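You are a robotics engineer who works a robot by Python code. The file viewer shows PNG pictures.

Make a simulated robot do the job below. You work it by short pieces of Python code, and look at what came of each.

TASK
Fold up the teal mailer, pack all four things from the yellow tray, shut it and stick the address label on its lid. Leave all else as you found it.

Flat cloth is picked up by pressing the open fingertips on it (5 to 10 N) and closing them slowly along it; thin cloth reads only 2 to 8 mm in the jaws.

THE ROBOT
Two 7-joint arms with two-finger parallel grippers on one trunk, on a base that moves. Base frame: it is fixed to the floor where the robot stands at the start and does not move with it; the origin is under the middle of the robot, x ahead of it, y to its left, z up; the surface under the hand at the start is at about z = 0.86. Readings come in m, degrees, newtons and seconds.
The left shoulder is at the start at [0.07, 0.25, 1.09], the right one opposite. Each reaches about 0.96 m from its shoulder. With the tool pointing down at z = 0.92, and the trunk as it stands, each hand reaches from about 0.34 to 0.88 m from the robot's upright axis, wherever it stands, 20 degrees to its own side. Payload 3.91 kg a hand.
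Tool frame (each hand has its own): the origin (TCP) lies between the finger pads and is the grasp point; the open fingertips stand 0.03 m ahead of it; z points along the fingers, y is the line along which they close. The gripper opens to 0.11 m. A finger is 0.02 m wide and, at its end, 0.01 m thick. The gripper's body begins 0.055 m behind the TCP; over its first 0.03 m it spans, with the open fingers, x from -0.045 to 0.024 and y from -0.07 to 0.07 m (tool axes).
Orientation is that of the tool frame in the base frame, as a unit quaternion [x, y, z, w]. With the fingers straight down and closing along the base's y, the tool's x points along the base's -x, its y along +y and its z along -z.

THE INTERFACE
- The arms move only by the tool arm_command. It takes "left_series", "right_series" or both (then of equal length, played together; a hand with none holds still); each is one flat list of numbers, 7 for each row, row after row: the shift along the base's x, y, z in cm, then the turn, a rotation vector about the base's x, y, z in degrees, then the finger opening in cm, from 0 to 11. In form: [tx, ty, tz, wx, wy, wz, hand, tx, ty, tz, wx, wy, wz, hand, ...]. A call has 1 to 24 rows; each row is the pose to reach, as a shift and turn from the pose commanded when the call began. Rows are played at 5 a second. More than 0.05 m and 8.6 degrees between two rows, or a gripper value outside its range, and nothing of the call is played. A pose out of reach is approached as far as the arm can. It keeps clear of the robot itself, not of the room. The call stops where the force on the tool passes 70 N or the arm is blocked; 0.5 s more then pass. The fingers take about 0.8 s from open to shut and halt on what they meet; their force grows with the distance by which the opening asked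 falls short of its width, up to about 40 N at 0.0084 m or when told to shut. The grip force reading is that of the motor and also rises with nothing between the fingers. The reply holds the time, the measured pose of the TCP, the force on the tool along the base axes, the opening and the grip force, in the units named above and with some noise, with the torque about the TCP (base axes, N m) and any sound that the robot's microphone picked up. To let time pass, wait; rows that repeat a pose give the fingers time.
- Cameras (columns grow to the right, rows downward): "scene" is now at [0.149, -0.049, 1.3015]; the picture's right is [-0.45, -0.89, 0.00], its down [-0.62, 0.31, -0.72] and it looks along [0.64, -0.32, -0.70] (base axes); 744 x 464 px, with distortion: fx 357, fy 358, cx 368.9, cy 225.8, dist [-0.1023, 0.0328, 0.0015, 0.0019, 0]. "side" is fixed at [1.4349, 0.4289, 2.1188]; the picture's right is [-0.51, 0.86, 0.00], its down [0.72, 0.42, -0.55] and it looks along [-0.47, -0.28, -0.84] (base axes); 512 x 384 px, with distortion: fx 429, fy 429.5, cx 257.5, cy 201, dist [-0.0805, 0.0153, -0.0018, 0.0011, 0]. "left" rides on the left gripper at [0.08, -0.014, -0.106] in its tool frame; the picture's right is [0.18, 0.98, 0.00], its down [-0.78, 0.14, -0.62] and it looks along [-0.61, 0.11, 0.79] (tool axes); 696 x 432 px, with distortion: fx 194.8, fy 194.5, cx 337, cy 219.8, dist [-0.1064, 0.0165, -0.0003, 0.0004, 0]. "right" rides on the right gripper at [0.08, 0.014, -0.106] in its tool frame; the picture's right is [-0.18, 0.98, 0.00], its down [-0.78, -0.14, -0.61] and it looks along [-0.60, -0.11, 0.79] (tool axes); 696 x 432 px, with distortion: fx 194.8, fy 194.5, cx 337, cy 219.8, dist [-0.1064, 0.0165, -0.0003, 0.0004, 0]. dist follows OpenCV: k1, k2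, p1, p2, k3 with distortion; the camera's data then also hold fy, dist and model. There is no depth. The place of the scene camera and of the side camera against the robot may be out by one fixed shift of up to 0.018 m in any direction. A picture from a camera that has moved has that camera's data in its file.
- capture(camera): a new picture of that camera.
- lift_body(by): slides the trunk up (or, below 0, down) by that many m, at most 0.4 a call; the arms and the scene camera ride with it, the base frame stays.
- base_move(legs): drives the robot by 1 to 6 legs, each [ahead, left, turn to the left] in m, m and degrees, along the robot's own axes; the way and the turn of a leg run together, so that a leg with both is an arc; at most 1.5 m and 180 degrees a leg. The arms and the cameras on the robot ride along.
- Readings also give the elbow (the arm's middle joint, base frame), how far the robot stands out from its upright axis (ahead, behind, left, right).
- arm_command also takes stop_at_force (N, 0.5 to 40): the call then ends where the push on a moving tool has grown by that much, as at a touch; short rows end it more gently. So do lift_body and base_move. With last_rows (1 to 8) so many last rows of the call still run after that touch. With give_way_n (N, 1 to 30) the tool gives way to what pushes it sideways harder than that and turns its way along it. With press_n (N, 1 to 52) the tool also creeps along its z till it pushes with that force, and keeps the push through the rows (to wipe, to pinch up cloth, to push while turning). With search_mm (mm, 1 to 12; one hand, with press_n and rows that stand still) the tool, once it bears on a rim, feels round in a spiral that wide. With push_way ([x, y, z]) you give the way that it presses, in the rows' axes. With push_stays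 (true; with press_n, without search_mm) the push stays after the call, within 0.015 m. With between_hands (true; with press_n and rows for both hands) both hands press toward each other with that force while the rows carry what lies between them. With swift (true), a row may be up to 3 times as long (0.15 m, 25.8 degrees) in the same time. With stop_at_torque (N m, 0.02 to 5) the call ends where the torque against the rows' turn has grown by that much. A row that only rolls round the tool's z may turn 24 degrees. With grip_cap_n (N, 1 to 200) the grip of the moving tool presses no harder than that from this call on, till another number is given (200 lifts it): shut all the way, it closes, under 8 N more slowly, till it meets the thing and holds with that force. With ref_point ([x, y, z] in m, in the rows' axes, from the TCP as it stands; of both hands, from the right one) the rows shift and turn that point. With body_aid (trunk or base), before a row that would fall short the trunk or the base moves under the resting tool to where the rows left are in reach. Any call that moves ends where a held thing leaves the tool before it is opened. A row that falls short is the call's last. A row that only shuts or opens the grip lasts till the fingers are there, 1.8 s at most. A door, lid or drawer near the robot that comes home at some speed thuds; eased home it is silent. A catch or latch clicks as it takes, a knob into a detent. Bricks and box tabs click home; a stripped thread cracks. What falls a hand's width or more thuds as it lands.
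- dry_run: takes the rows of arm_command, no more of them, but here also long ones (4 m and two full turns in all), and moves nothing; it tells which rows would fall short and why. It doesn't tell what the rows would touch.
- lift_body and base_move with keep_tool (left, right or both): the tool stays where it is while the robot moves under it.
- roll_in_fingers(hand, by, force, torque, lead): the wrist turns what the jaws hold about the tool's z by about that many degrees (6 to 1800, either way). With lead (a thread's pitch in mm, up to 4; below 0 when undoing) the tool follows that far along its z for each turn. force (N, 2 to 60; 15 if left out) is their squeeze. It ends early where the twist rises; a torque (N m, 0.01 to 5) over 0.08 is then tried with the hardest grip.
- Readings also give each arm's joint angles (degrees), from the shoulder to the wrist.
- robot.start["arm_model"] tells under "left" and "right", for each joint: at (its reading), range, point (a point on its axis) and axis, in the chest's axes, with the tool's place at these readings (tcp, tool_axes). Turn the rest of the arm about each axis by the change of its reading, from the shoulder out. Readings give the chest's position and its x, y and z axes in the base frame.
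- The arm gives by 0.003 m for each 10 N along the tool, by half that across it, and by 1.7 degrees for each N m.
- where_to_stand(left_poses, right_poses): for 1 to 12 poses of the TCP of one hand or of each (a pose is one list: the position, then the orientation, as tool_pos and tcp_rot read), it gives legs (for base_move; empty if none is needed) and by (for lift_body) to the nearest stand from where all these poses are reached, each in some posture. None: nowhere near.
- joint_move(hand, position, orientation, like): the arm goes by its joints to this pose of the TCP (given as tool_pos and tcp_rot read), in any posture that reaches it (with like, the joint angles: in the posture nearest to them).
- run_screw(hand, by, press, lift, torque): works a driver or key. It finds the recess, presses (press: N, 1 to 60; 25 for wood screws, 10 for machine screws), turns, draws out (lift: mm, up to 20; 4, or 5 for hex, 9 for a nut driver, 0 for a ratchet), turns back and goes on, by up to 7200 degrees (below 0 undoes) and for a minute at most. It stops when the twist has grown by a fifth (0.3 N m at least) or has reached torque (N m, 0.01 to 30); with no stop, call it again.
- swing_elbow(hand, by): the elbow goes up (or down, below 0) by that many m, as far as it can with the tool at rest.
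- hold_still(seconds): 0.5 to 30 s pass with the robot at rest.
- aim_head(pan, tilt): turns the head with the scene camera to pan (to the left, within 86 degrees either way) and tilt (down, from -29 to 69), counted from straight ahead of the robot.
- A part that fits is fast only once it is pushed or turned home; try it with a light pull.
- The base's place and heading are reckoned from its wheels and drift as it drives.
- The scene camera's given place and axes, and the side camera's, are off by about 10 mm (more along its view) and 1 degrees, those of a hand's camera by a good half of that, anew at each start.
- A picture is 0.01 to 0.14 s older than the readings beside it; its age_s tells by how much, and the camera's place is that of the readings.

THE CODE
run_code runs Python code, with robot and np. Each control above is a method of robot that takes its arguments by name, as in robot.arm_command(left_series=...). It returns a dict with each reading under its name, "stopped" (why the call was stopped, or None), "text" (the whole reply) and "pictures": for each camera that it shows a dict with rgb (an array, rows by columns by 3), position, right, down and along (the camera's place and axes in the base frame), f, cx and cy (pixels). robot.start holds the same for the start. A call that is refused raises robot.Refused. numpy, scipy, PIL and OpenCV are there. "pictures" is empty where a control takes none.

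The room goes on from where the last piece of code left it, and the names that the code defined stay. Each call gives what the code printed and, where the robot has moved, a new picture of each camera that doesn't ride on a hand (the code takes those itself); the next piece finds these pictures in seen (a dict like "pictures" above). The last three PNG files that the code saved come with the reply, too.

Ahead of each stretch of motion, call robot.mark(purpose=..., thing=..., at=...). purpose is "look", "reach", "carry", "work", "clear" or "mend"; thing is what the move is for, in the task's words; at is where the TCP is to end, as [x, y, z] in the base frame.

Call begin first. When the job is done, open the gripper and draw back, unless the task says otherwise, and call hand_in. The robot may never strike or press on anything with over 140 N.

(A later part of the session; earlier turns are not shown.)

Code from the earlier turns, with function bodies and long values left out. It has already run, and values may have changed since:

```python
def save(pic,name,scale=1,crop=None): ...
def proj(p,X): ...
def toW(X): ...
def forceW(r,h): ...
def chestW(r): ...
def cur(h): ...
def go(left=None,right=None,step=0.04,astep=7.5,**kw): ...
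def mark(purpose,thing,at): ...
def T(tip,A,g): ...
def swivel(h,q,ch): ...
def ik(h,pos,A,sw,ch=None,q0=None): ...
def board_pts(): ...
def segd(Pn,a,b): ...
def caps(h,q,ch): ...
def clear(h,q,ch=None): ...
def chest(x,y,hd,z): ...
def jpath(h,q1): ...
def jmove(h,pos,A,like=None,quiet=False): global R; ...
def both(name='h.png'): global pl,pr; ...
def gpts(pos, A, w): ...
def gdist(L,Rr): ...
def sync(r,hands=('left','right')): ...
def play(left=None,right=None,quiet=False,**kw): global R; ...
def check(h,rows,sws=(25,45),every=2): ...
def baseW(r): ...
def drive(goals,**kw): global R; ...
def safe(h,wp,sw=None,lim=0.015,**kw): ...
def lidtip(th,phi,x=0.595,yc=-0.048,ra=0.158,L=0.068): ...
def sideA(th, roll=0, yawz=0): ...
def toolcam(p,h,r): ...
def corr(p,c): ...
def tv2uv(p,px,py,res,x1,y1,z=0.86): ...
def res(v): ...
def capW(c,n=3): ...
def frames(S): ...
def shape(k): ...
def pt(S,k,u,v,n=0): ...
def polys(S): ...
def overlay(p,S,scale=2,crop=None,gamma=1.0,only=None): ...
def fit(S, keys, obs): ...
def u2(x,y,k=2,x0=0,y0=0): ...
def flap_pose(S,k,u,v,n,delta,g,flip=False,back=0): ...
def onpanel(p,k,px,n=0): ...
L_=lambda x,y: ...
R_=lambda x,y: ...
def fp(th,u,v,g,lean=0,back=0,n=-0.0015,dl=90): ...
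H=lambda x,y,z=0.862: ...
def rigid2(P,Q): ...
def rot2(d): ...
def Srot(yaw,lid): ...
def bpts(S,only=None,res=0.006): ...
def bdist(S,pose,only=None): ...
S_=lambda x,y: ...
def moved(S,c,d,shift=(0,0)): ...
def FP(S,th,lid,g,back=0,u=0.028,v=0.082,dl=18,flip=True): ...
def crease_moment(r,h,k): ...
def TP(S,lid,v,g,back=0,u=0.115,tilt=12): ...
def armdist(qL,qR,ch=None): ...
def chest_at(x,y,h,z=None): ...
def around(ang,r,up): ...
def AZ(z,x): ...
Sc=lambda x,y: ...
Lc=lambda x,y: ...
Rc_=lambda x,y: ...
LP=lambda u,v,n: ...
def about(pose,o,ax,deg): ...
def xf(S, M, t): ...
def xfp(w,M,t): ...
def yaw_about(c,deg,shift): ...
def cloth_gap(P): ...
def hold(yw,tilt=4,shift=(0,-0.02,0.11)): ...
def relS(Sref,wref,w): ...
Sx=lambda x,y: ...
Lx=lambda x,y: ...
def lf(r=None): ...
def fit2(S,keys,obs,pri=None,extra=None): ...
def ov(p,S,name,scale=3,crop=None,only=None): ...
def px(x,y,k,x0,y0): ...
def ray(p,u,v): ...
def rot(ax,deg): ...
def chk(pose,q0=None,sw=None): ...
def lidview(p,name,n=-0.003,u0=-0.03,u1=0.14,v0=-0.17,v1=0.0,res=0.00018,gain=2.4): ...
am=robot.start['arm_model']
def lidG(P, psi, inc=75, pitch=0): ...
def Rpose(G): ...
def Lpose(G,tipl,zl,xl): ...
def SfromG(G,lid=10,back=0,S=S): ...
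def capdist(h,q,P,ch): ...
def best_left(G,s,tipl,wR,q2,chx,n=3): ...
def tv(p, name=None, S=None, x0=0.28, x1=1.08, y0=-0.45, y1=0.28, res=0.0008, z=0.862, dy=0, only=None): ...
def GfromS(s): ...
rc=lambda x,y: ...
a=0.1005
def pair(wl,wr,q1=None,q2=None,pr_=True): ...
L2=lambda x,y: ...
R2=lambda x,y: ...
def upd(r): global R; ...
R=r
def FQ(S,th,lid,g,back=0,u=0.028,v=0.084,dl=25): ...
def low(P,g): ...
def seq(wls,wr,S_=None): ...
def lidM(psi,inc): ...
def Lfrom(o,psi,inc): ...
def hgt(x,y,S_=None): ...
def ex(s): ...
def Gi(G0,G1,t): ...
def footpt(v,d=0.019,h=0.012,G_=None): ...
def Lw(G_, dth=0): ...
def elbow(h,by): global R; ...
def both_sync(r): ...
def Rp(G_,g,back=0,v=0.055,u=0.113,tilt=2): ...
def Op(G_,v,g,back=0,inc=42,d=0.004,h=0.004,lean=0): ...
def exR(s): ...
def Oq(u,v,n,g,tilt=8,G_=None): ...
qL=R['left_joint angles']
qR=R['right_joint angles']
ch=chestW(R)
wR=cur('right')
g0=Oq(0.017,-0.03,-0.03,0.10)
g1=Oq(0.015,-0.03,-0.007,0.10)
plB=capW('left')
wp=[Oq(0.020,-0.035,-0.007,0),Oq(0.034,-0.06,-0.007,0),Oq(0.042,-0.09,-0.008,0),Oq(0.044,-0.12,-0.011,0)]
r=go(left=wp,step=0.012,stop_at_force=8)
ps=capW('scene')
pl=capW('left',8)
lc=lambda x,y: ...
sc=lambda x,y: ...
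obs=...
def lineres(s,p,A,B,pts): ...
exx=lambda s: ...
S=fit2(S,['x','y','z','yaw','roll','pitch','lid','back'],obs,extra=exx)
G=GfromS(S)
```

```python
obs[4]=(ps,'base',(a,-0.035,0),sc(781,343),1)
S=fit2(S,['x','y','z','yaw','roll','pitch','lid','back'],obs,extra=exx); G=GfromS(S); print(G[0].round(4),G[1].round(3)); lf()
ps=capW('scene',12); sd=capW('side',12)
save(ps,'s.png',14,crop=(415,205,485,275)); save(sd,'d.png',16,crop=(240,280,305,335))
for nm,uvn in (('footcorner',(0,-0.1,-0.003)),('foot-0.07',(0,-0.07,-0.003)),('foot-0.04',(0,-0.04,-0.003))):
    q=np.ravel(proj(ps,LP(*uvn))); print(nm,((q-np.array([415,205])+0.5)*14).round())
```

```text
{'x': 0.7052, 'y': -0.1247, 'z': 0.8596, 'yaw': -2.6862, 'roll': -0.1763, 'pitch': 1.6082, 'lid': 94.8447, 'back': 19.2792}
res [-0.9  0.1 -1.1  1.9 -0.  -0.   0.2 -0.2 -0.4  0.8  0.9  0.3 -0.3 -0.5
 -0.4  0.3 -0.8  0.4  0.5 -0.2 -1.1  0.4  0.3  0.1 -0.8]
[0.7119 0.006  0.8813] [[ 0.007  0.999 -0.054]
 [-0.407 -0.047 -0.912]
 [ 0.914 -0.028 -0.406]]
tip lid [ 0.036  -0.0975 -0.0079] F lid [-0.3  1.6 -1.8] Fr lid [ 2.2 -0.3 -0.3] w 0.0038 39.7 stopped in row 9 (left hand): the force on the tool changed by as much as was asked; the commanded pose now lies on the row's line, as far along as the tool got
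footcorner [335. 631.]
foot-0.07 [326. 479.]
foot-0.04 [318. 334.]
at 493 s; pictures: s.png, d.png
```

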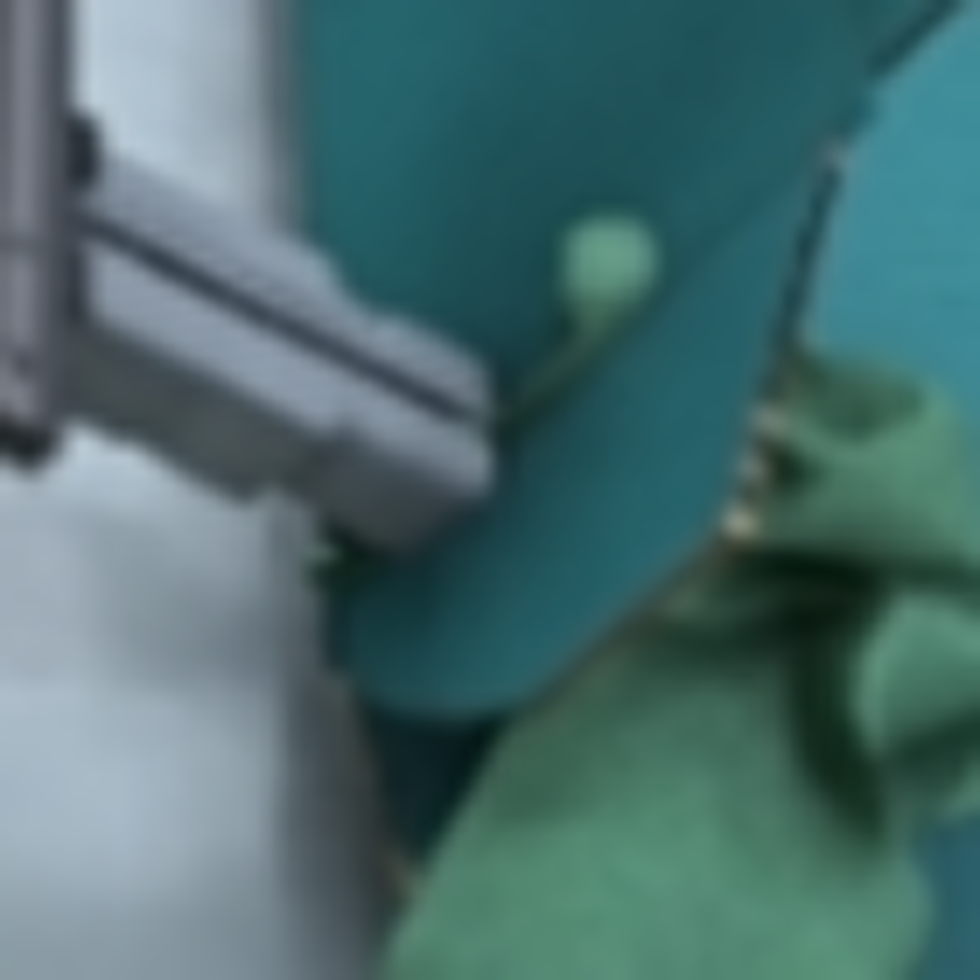

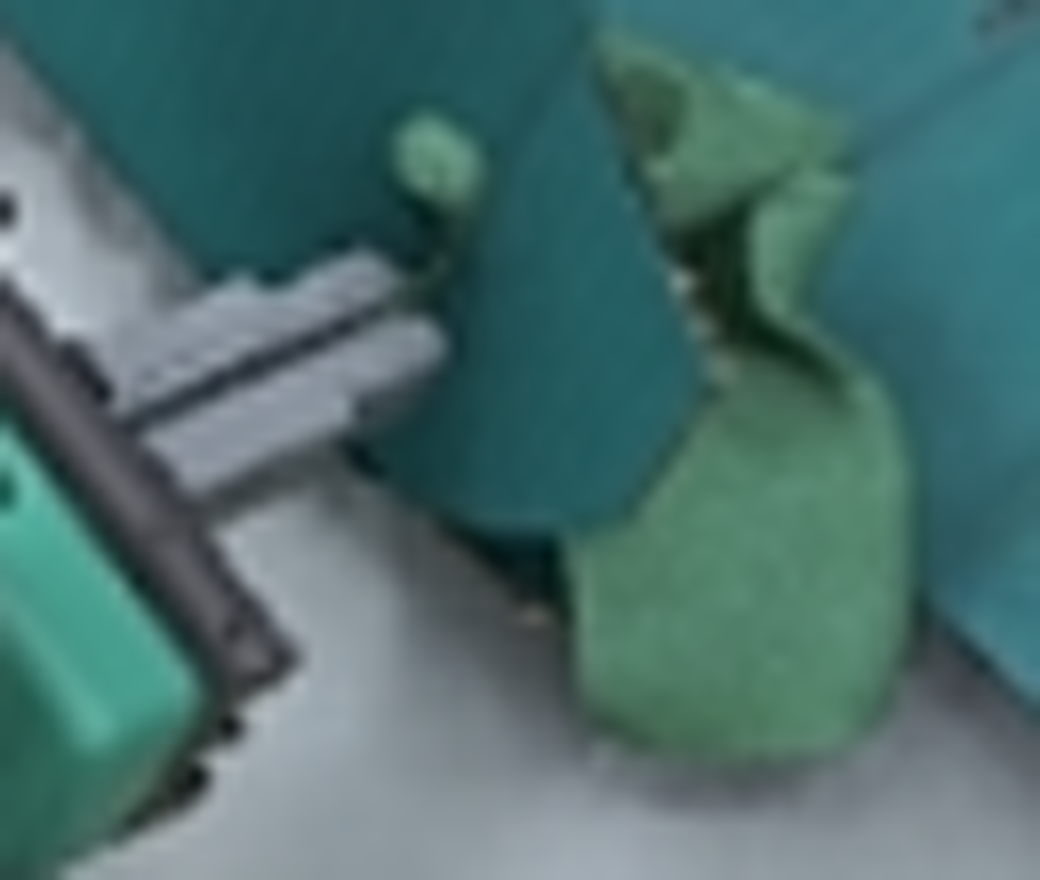

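```python
def Or(u,v,n,g,roll=0,tilt=8,G_=None):
    G_=G_ or G; eu,ev,en=G_[1].T
    z=en*np.cos(np.radians(tilt))-eu*np.sin(np.radians(tilt))
    return T(G_[0]+G_[1]@np.array([u,v,n]),AZ(z,eu*np.cos(np.radians(roll))+ev*np.sin(np.radians(roll))),g)
wp=[Or(0.042,-0.090,-0.0075,0,5,8),Or(0.062,-0.075,-0.007,0,30,6),Or(0.088,-0.060,-0.007,0,62,3),Or(0.112,-0.054,-0.007,0,88,0),Or(0.121,-0.058,-0.007,0,90,0)]
qL=R['left_joint angles']; qR=R['right_joint angles']; ch=chestW(R); swL=swivel('left',qL,ch); swR=swivel('right',qR,ch); wR=cur('right')
for w in wp[1:]+[Or(0.124,-0.16,-0.007,0,90,0)]:
    m=pair(w,wR); assert m[0]>0.02 and m[2]>0.04
mark('mend','green cloth behind the lid',wp[-1][0])
r=go(left=wp,step=0.015,astep=7,stop_at_force=9)
lf(r)
pl=capW('left',5); save(pl,'l.png',5,crop=(220,60,480,280)); ps=capW('scene',5); save(ps,'s.png',8,crop=(400,150,540,290)); V=lidview(pl,'v.png',u0=0.06,u1=0.16,v0=-0.15,v1=0.02,res=0.00013,gain=1.4)
```

```text
[ 55.   7. -69.  63. -74.  50. -35.] 0.0 [  88.   33. -108.   62.  -58.   59.   24.] 0.0 arm 0.07 g 0.062 door 0.171 board 0.092
[ 57.   5. -69.  60. -70.  50.  -6.] 0.0 [  88.   33. -108.   62.  -58.   59.   24.] 0.0 arm 0.068 g 0.058 door 0.167 board 0.092
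[ 58.   4. -69.  59. -66.  50.  18.] 0.0 [  88.   33. -108.   62.  -58.   59.   24.] 0.0 arm 0.058 g 0.041 door 0.167 board 0.092
[ 59.   5. -69.  61. -67.  49.  22.] 0.0 [  88.   33. -108.   62.  -58.   59.   24.] 0.0 arm 0.055 g 0.041 door 0.17 board 0.092
[ 53.  13. -71.  85. -81.  42.  40.] 0.0 [  88.   33. -108.   62.  -58.   59.   24.] 0.0 arm 0.113 g 0.092 door 0.216 board 0.092
t 494.1 stopped: stopped in row 3 (left hand): the force on the tool changed by as much as was asked; the commanded pose now lies on the row's line, as far along as the tool got
  left tcp [0.6201 0.0264 0.9373] tip [0.6179 0.0009 0.9216] z [-0.07 -0.85 -0.52] F [-0.9  0.6  0.3] T [ 0.05 -0.26 -0.12] w 0.0039 gf 40.0 
     elbow [0.38 0.46 1.08] [53.5, 9.6, -70.6, 67.1, -76.2, 49.8, -60.8]
  >> left joints allow a turn about the tool's z of: [110.0, -290.0]
  >> stopped in row 3 (left hand): the force on the tool changed by as much as was asked; the commanded pose now lies on the row's line, as far along as the tool got
tip lid [ 0.0382 -0.0947 -0.0067] F lid [ 0.  -1.  -0.7] Fr lid [ 2.4  1.1 -1. ] w 0.0039 40.0 stopped in row 3 (left hand): the force on the tool changed by as much as was asked; the commanded pose now lies on the row's line, as far along as the tool got
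at 494 s; pictures: scene, side, l.png, s.png, v.png
```

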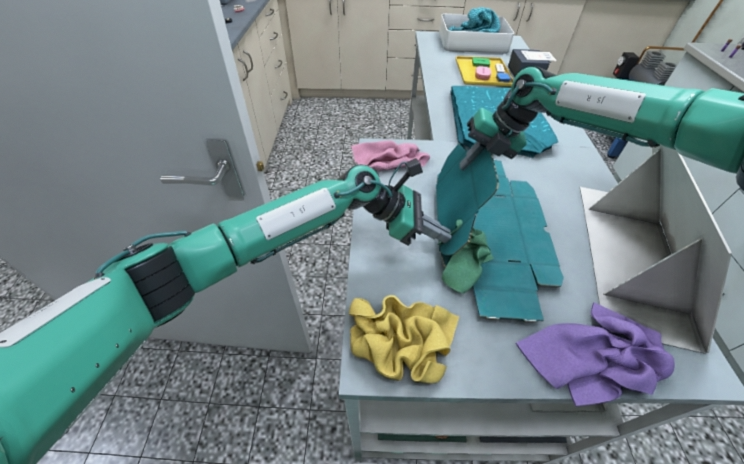

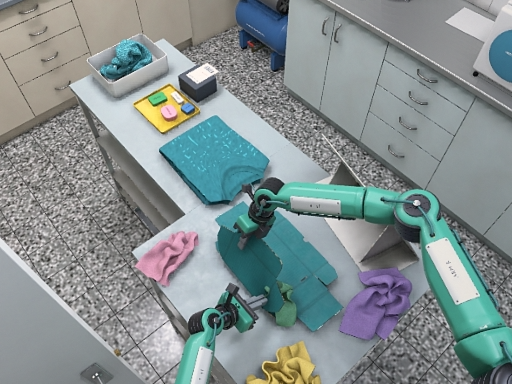

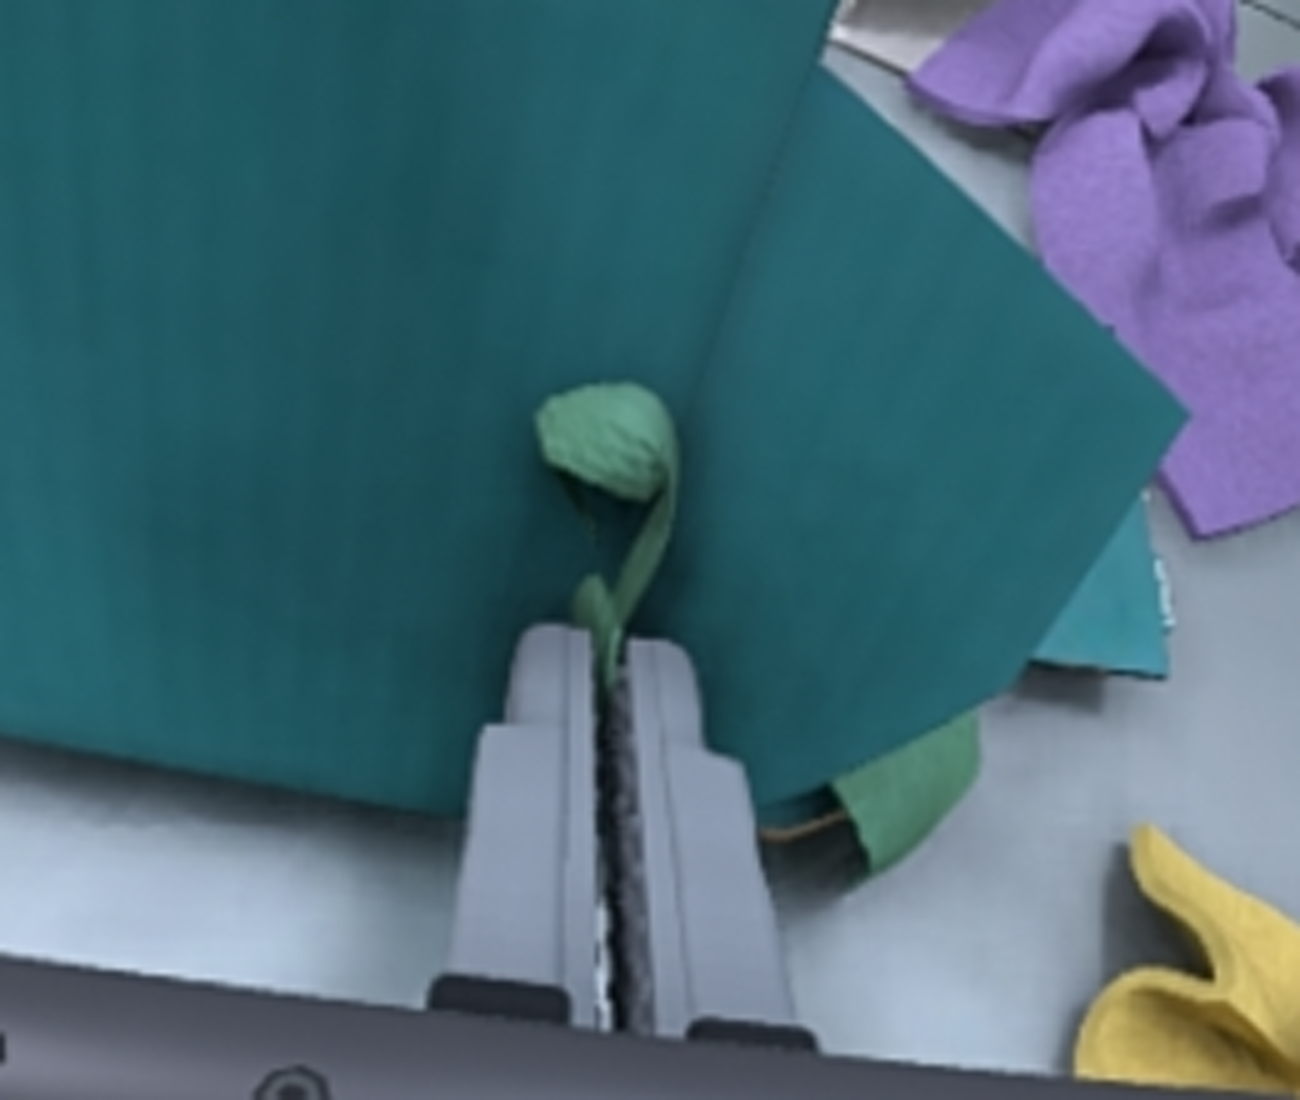

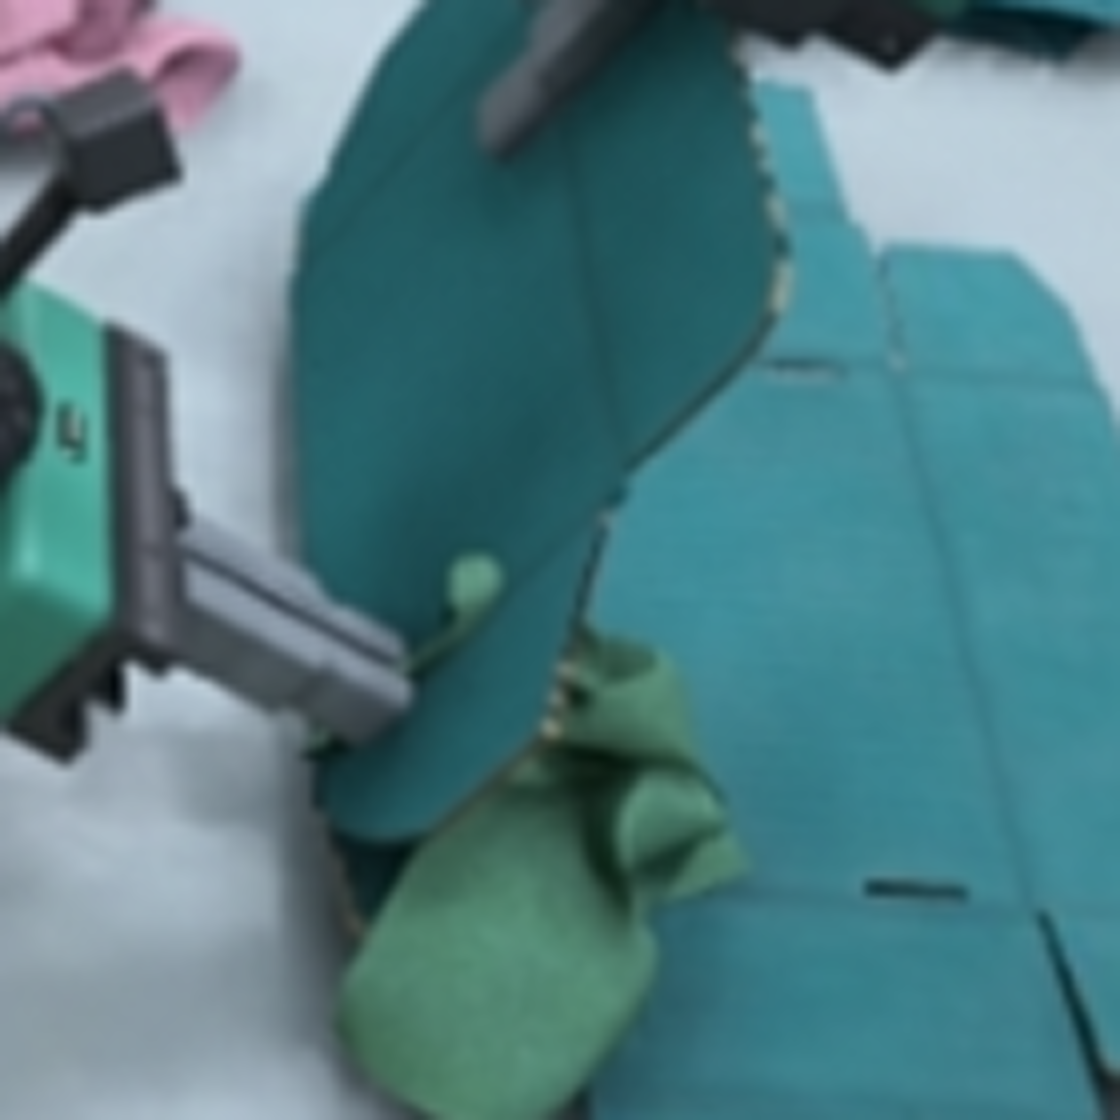

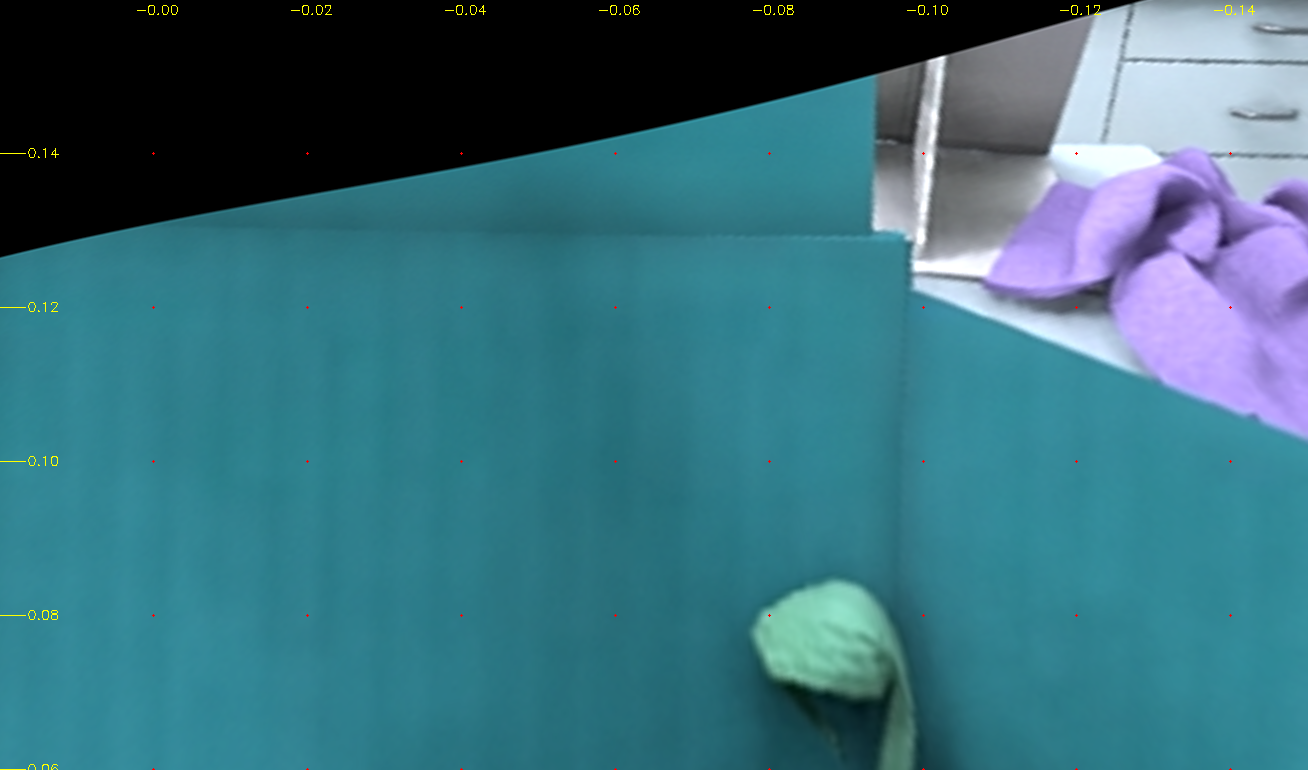

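```python
wp=[Or(0.026,-0.093,-0.006,0,0,8),Or(0.024,-0.10,-0.006,0,0,8),Or(0.022,-0.125,-0.009,0,0,8)]
mark('mend','green cloth behind the lid',wp[-1][0])
r=go(left=wp,step=0.006,stop_at_force=7)
lf(r)
pl=capW('left',5); save(pl,'l.png',5,crop=(220,60,480,280)); ps=capW('scene',8); save(ps,'s.png',12,crop=(415,205,500,295))
```

```text
t 495.5 stopped: stopped in row 4 (left hand): the force on the tool changed by as much as was asked; the commanded pose now lies on the row's line, as far along as the tool got
  left tcp [0.6212 0.0293 0.9324] tip [0.6195 0.0037 0.9167] z [-0.06 -0.85 -0.52] F [-0.6 -1.8  1.1] T [-0.04 -0.18 -0.03] w 0.0037 gf 39.7 
     elbow [0.38 0.46 1.07] [53.0, 9.8, -70.5, 67.2, -76.8, 48.9, -63.1]
  >> left joints allow a turn about the tool's z of: [110.0, -300.0]
  >> stopped in row 4 (left hand): the force on the tool changed by as much as was asked; the commanded pose now lies on the row's line, as far along as the tool got
tip lid [ 0.0326 -0.0932 -0.0073] F lid [ 1.7 -0.5  1.2] Fr lid [ 1.3 -1.5  0.3] w 0.0037 39.7 stopped in row 4 (left hand): the force on the tool changed by as much as was asked; the commanded pose now lies on the row's line, as far along as the tool got
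at 495 s; pictures: scene, side, l.png, s.png
```

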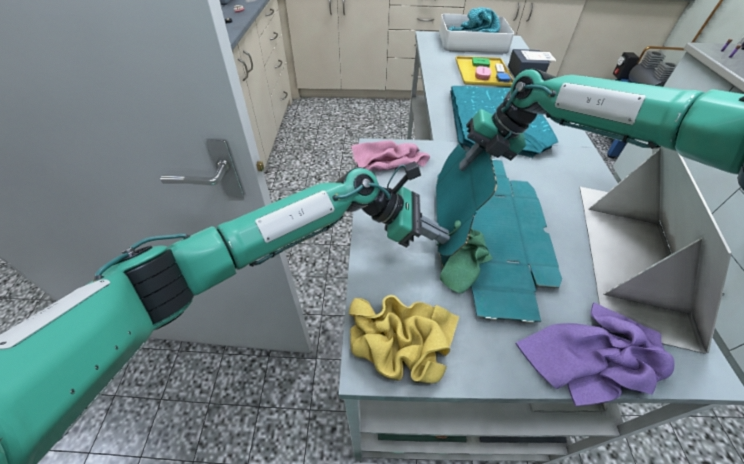

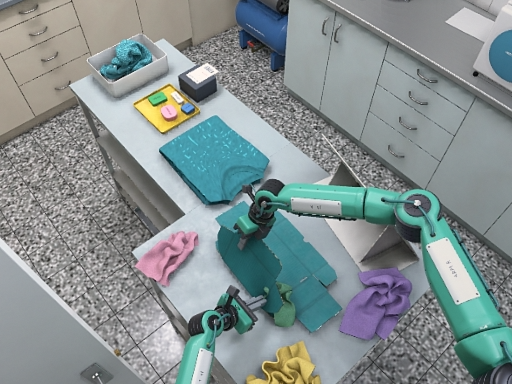

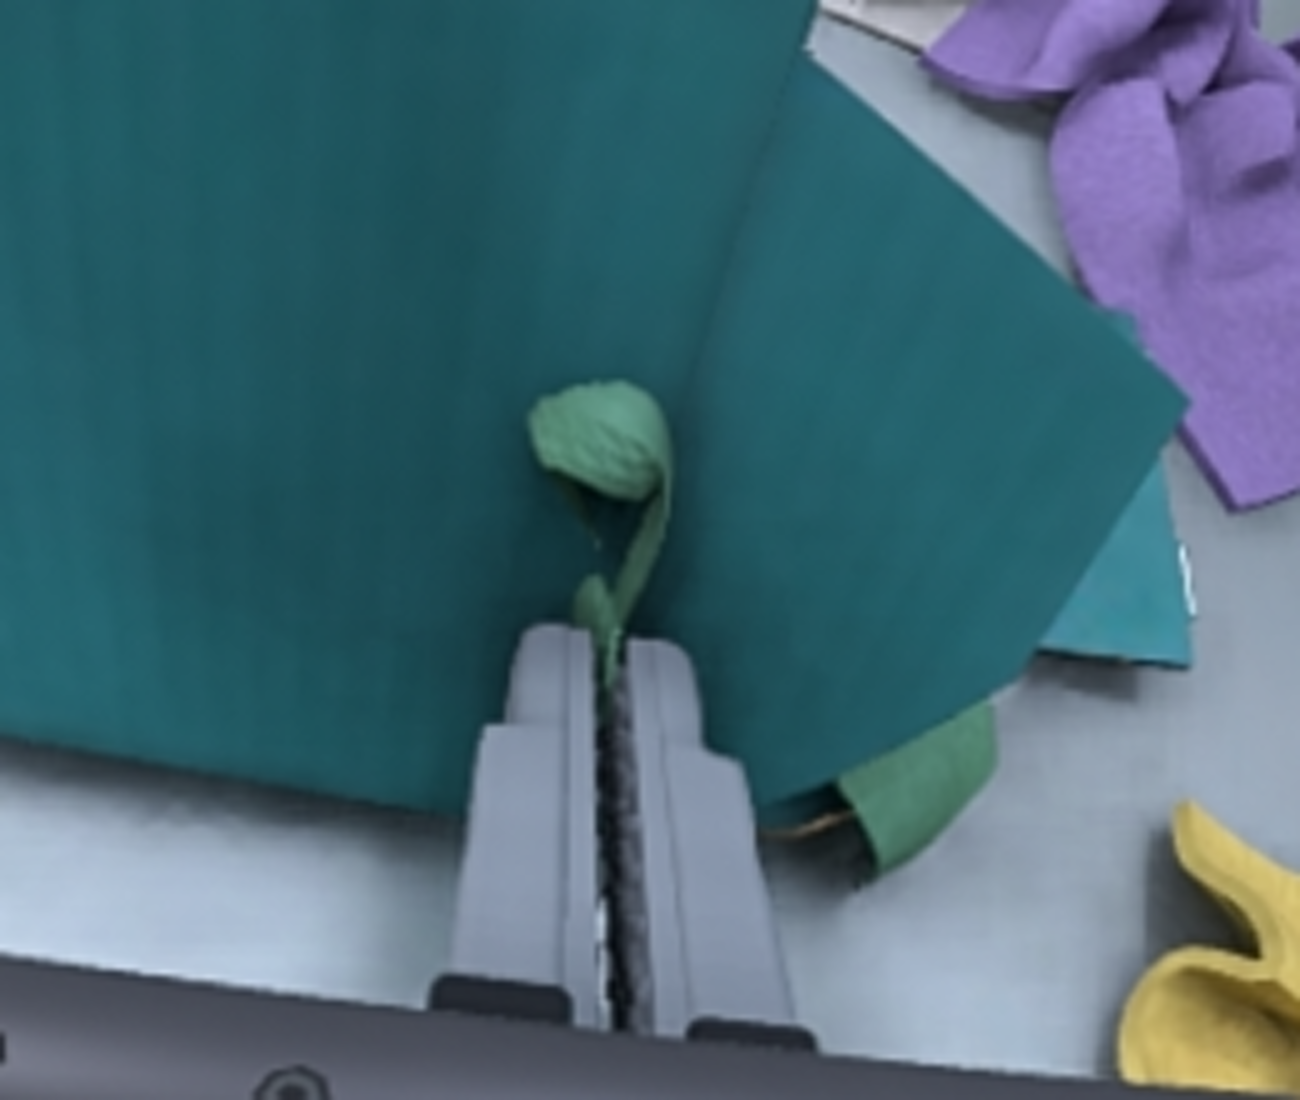

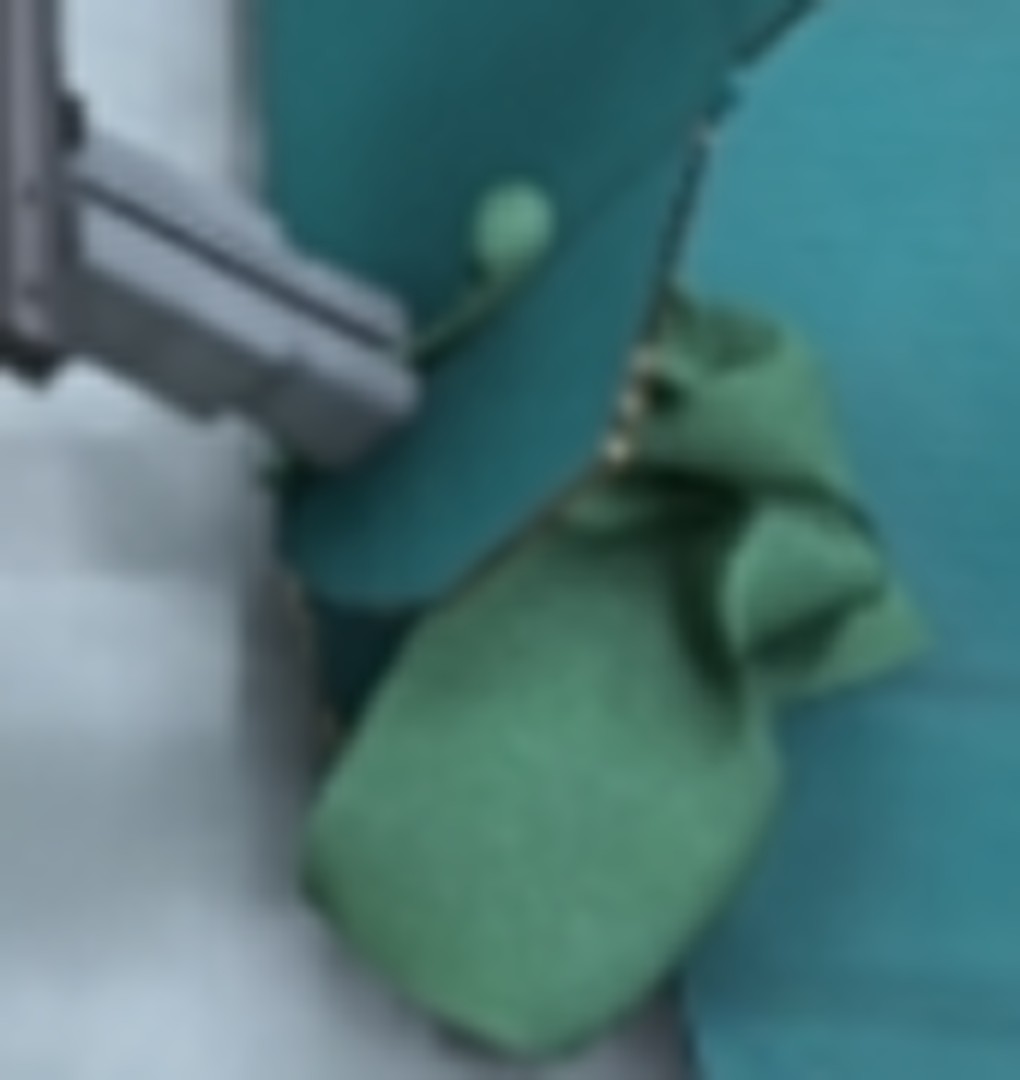

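```python
sync(R)
pL,AL,_=cur('left')
wp=[(pL-0.002*AL[:,2],AL,0.014),Or(0.022,-0.088,-0.03,0.06,0,0)]
mark('clear','green cloth behind the lid',wp[-1][0])
r=go(left=wp,step=0.012)
pl=capW('left',6); save(pl,'l.png',6,crop=(250,110,450,280)); ps=capW('scene',8); save(ps,'s.png',12,crop=(415,205,500,295)); V=lidview(pl,'v.png',u0=-0.02,u1=0.10,v0=-0.15,v1=-0.04,res=0.00011,gain=1.6)
```

```text
t 496.6 stopped: None
  left tcp [0.6269 0.0555 0.9266] tip [0.6252 0.0282 0.9144] z [-0.06 -0.91 -0.41] F [-0.2  0.   0.5] T [-0.   -0.03  0.02] w 0.0596 gf 0.0 
     elbow [0.36 0.48 1.05] [48.4, 11.4, -64.3, 65.6, -70.0, 50.9, -74.4]
  >> left joints allow a turn about the tool's z of: [100.0, -310.0]
at 497 s; pictures: scene, side, l.png, s.png, v.png
```

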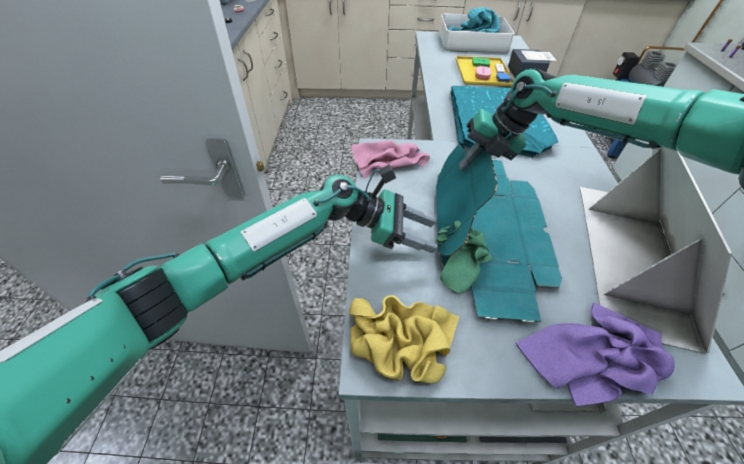

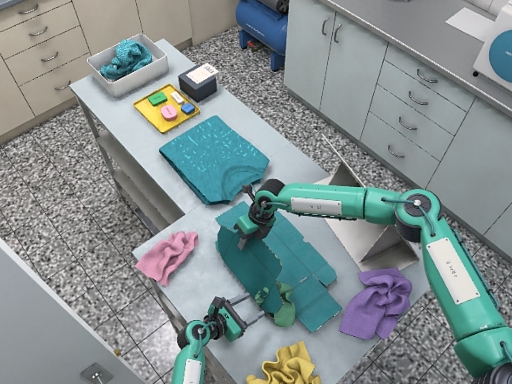

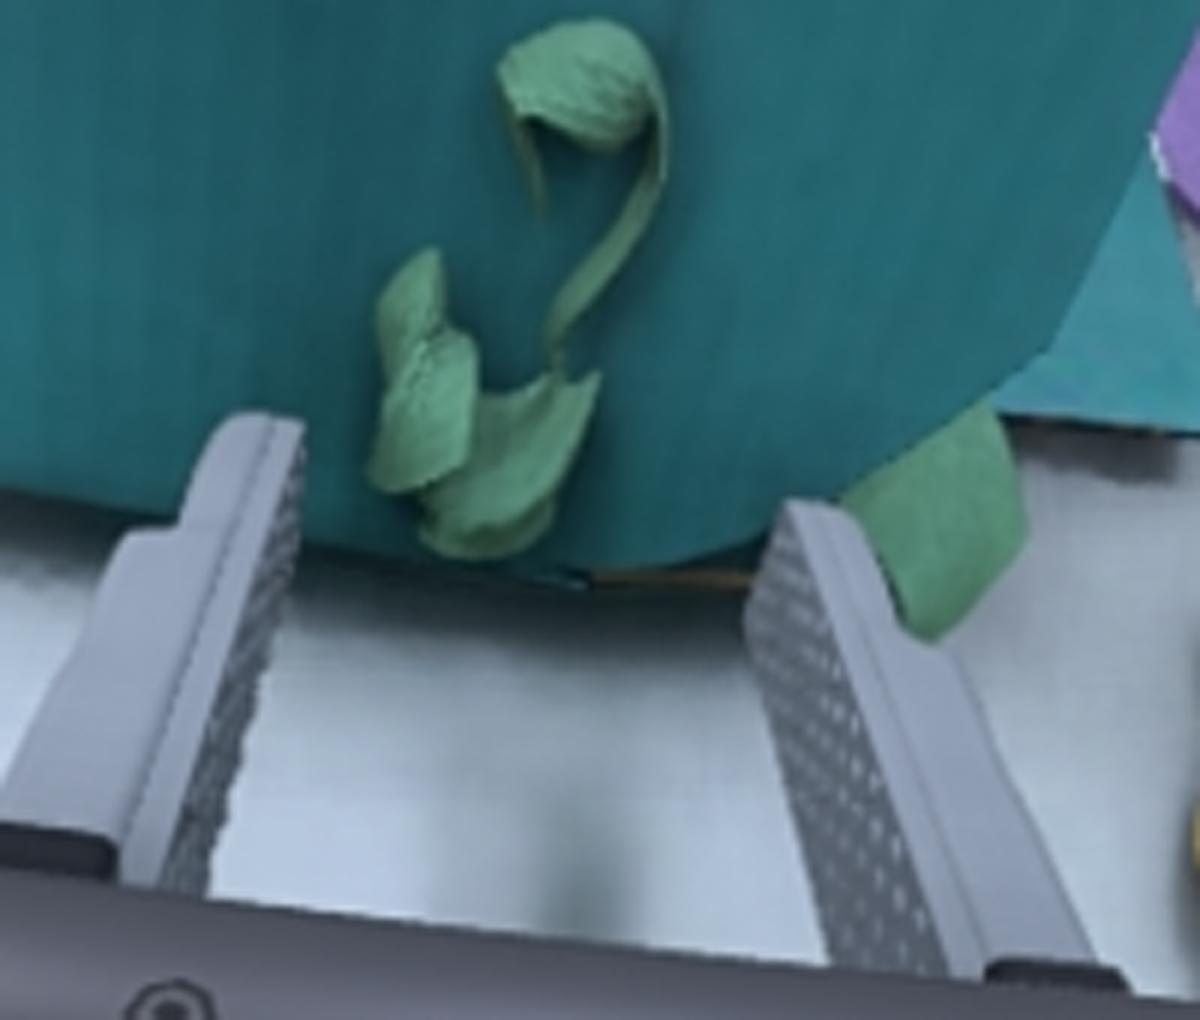

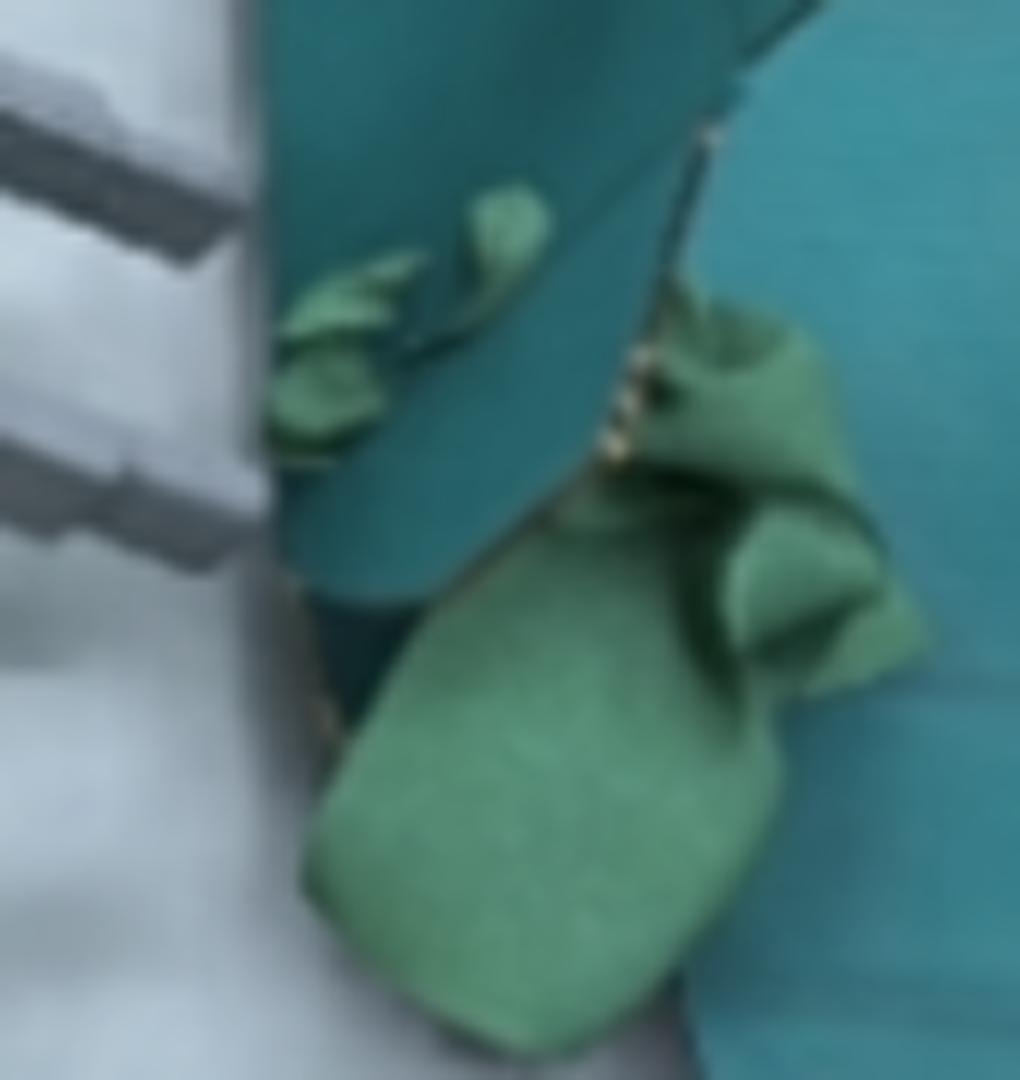

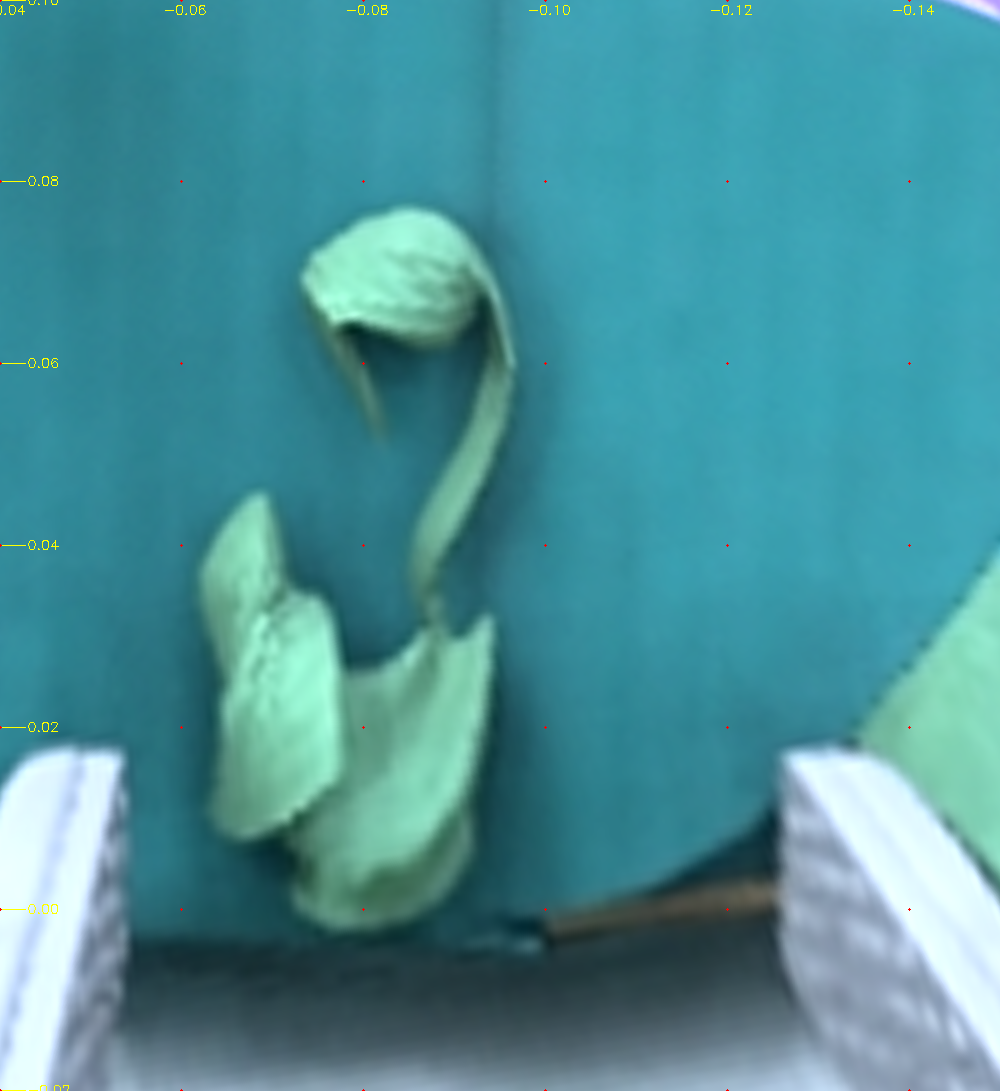

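```python
sync(R)
lc=lambda x,y:px(x,y,6,250,110)
pl=capW('left',4); save(pl,'l.png',2)
pR,AR,_=cur('right'); pRm=toW(np.array(R['right_tool_pos']))
qL=R['left_joint angles']; qR=R['right_joint angles']; ch=chestW(R); swL=swivel('left',qL,ch); swR=swivel('right',qR,ch); print(swL,swR)
relRp=G[1].T@(pR-G[0]); relRA=G[1].T@AR; print(relRp)
lo,hi=np.array(am['left']['range']).T
for inc in (85,95,105):
    G_=(np.array([0.716,0.012,0.885]),lidM(-3,inc)); s=SfromG(G_,lid=inc-20,back=20); wr=Rpose(G_); q2,_=ik('right',wr[0],wr[1],swR,ch,qR)
    for dl in (35,45,56):
        out=[]; q=np.array([50,15,-70,95,-140,70,70.])
        for th in (0,-30,-60,-90,-114):
            w=FQ(s,th,s['lid'],0.003,v=0.08,u=0.03,dl=dl); q,e=ik('left',w[0],w[1],-30,ch,q)
            out.append((round(np.minimum(q-lo,hi-q).min()),round(e,2),gdist(w,wr),float(armdist(q,q2)),float(clear('left',q)[1])))
        print(inc,dl,out)
```

```text
-35.22381761907809 16.18895478513803
[ 0.1383  0.0507 -0.0003]
85 35 [(8, np.float64(0.0), 0.096, 0.078, 0.264), (17, np.float64(0.0), 0.079, 0.084, 0.26), (39, np.float64(0.0), 0.063, 0.081, 0.218), (36, np.float64(0.0), 0.028, 0.031, 0.167), (28, np.float64(0.0), 0.002, -0.009, 0.15)]
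85 45 [(0, np.float64(0.02), 0.122, 0.097, 0.253), (5, np.float64(0.0), 0.102, 0.109, 0.275), (39, np.float64(0.0), 0.076, 0.098, 0.221), (38, np.float64(0.0), 0.035, 0.047, 0.153), (29, np.float64(0.0), 0.001, 0.005, 0.133)]
85 56 [(0, np.float64(0.08), 0.152, 0.121, 0.217), (0, np.float64(1.64), 0.13, 0.124, 0.26), (37, np.float64(0.0), 0.098, 0.117, 0.224), (40, np.float64(0.0), 0.051, 0.065, 0.14), (28, np.float64(0.0), 0.016, 0.024, 0.117)]
95 35 [(6, np.float64(0.0), 0.096, 0.08, 0.265), (16, np.float64(0.0), 0.079, 0.085, 0.262), (34, np.float64(0.0), 0.063, 0.082, 0.229), (31, np.float64(0.0), 0.028, 0.031, 0.187), (23, np.float64(0.0), 0.002, -0.009, 0.177)]
95 45 [(0, np.float64(0.02), 0.122, 0.1, 0.255), (5, np.float64(0.0), 0.102, 0.11, 0.274), (34, np.float64(0.0), 0.076, 0.098, 0.232), (34, np.float64(0.0), 0.035, 0.047, 0.173), (25, np.float64(0.0), 0.001, 0.005, 0.158)]
95 56 [(0, np.float64(0.05), 0.152, 0.125, 0.229), (0, np.float64(0.3), 0.13, 0.136, 0.224), (31, np.float64(0.0), 0.098, 0.117, 0.235), (37, np.float64(0.0), 0.051, 0.065, 0.159), (26, np.float64(0.0), 0.016, 0.024, 0.14)]
105 35 [(3, np.float64(0.0), 0.096, 0.081, 0.279), (14, np.float64(0.0), 0.079, 0.085, 0.258), (27, np.float64(0.0), 0.063, 0.081, 0.24), (25, np.float64(0.0), 0.028, 0.031, 0.209), (17, np.float64(0.0), 0.002, -0.009, 0.208)]
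105 45 [(0, np.float64(0.01), 0.122, 0.101, 0.264), (5, np.float64(0.0), 0.102, 0.108, 0.267), (30, np.float64(0.0), 0.076, 0.098, 0.24), (29, np.float64(0.0), 0.035, 0.047, 0.194), (20, np.float64(0.0), 0.001, 0.005, 0.187)]
105 56 [(0, np.float64(0.04), 0.152, 0.126, 0.245), (0, np.float64(0.06), 0.13, 0.137, 0.244), (27, np.float64(0.0), 0.098, 0.117, 0.243), (33, np.float64(0.0), 0.051, 0.065, 0.179), (22, np.float64(0.0), 0.016, 0.024, 0.167)]
at 497 s; pictures: l.png
```

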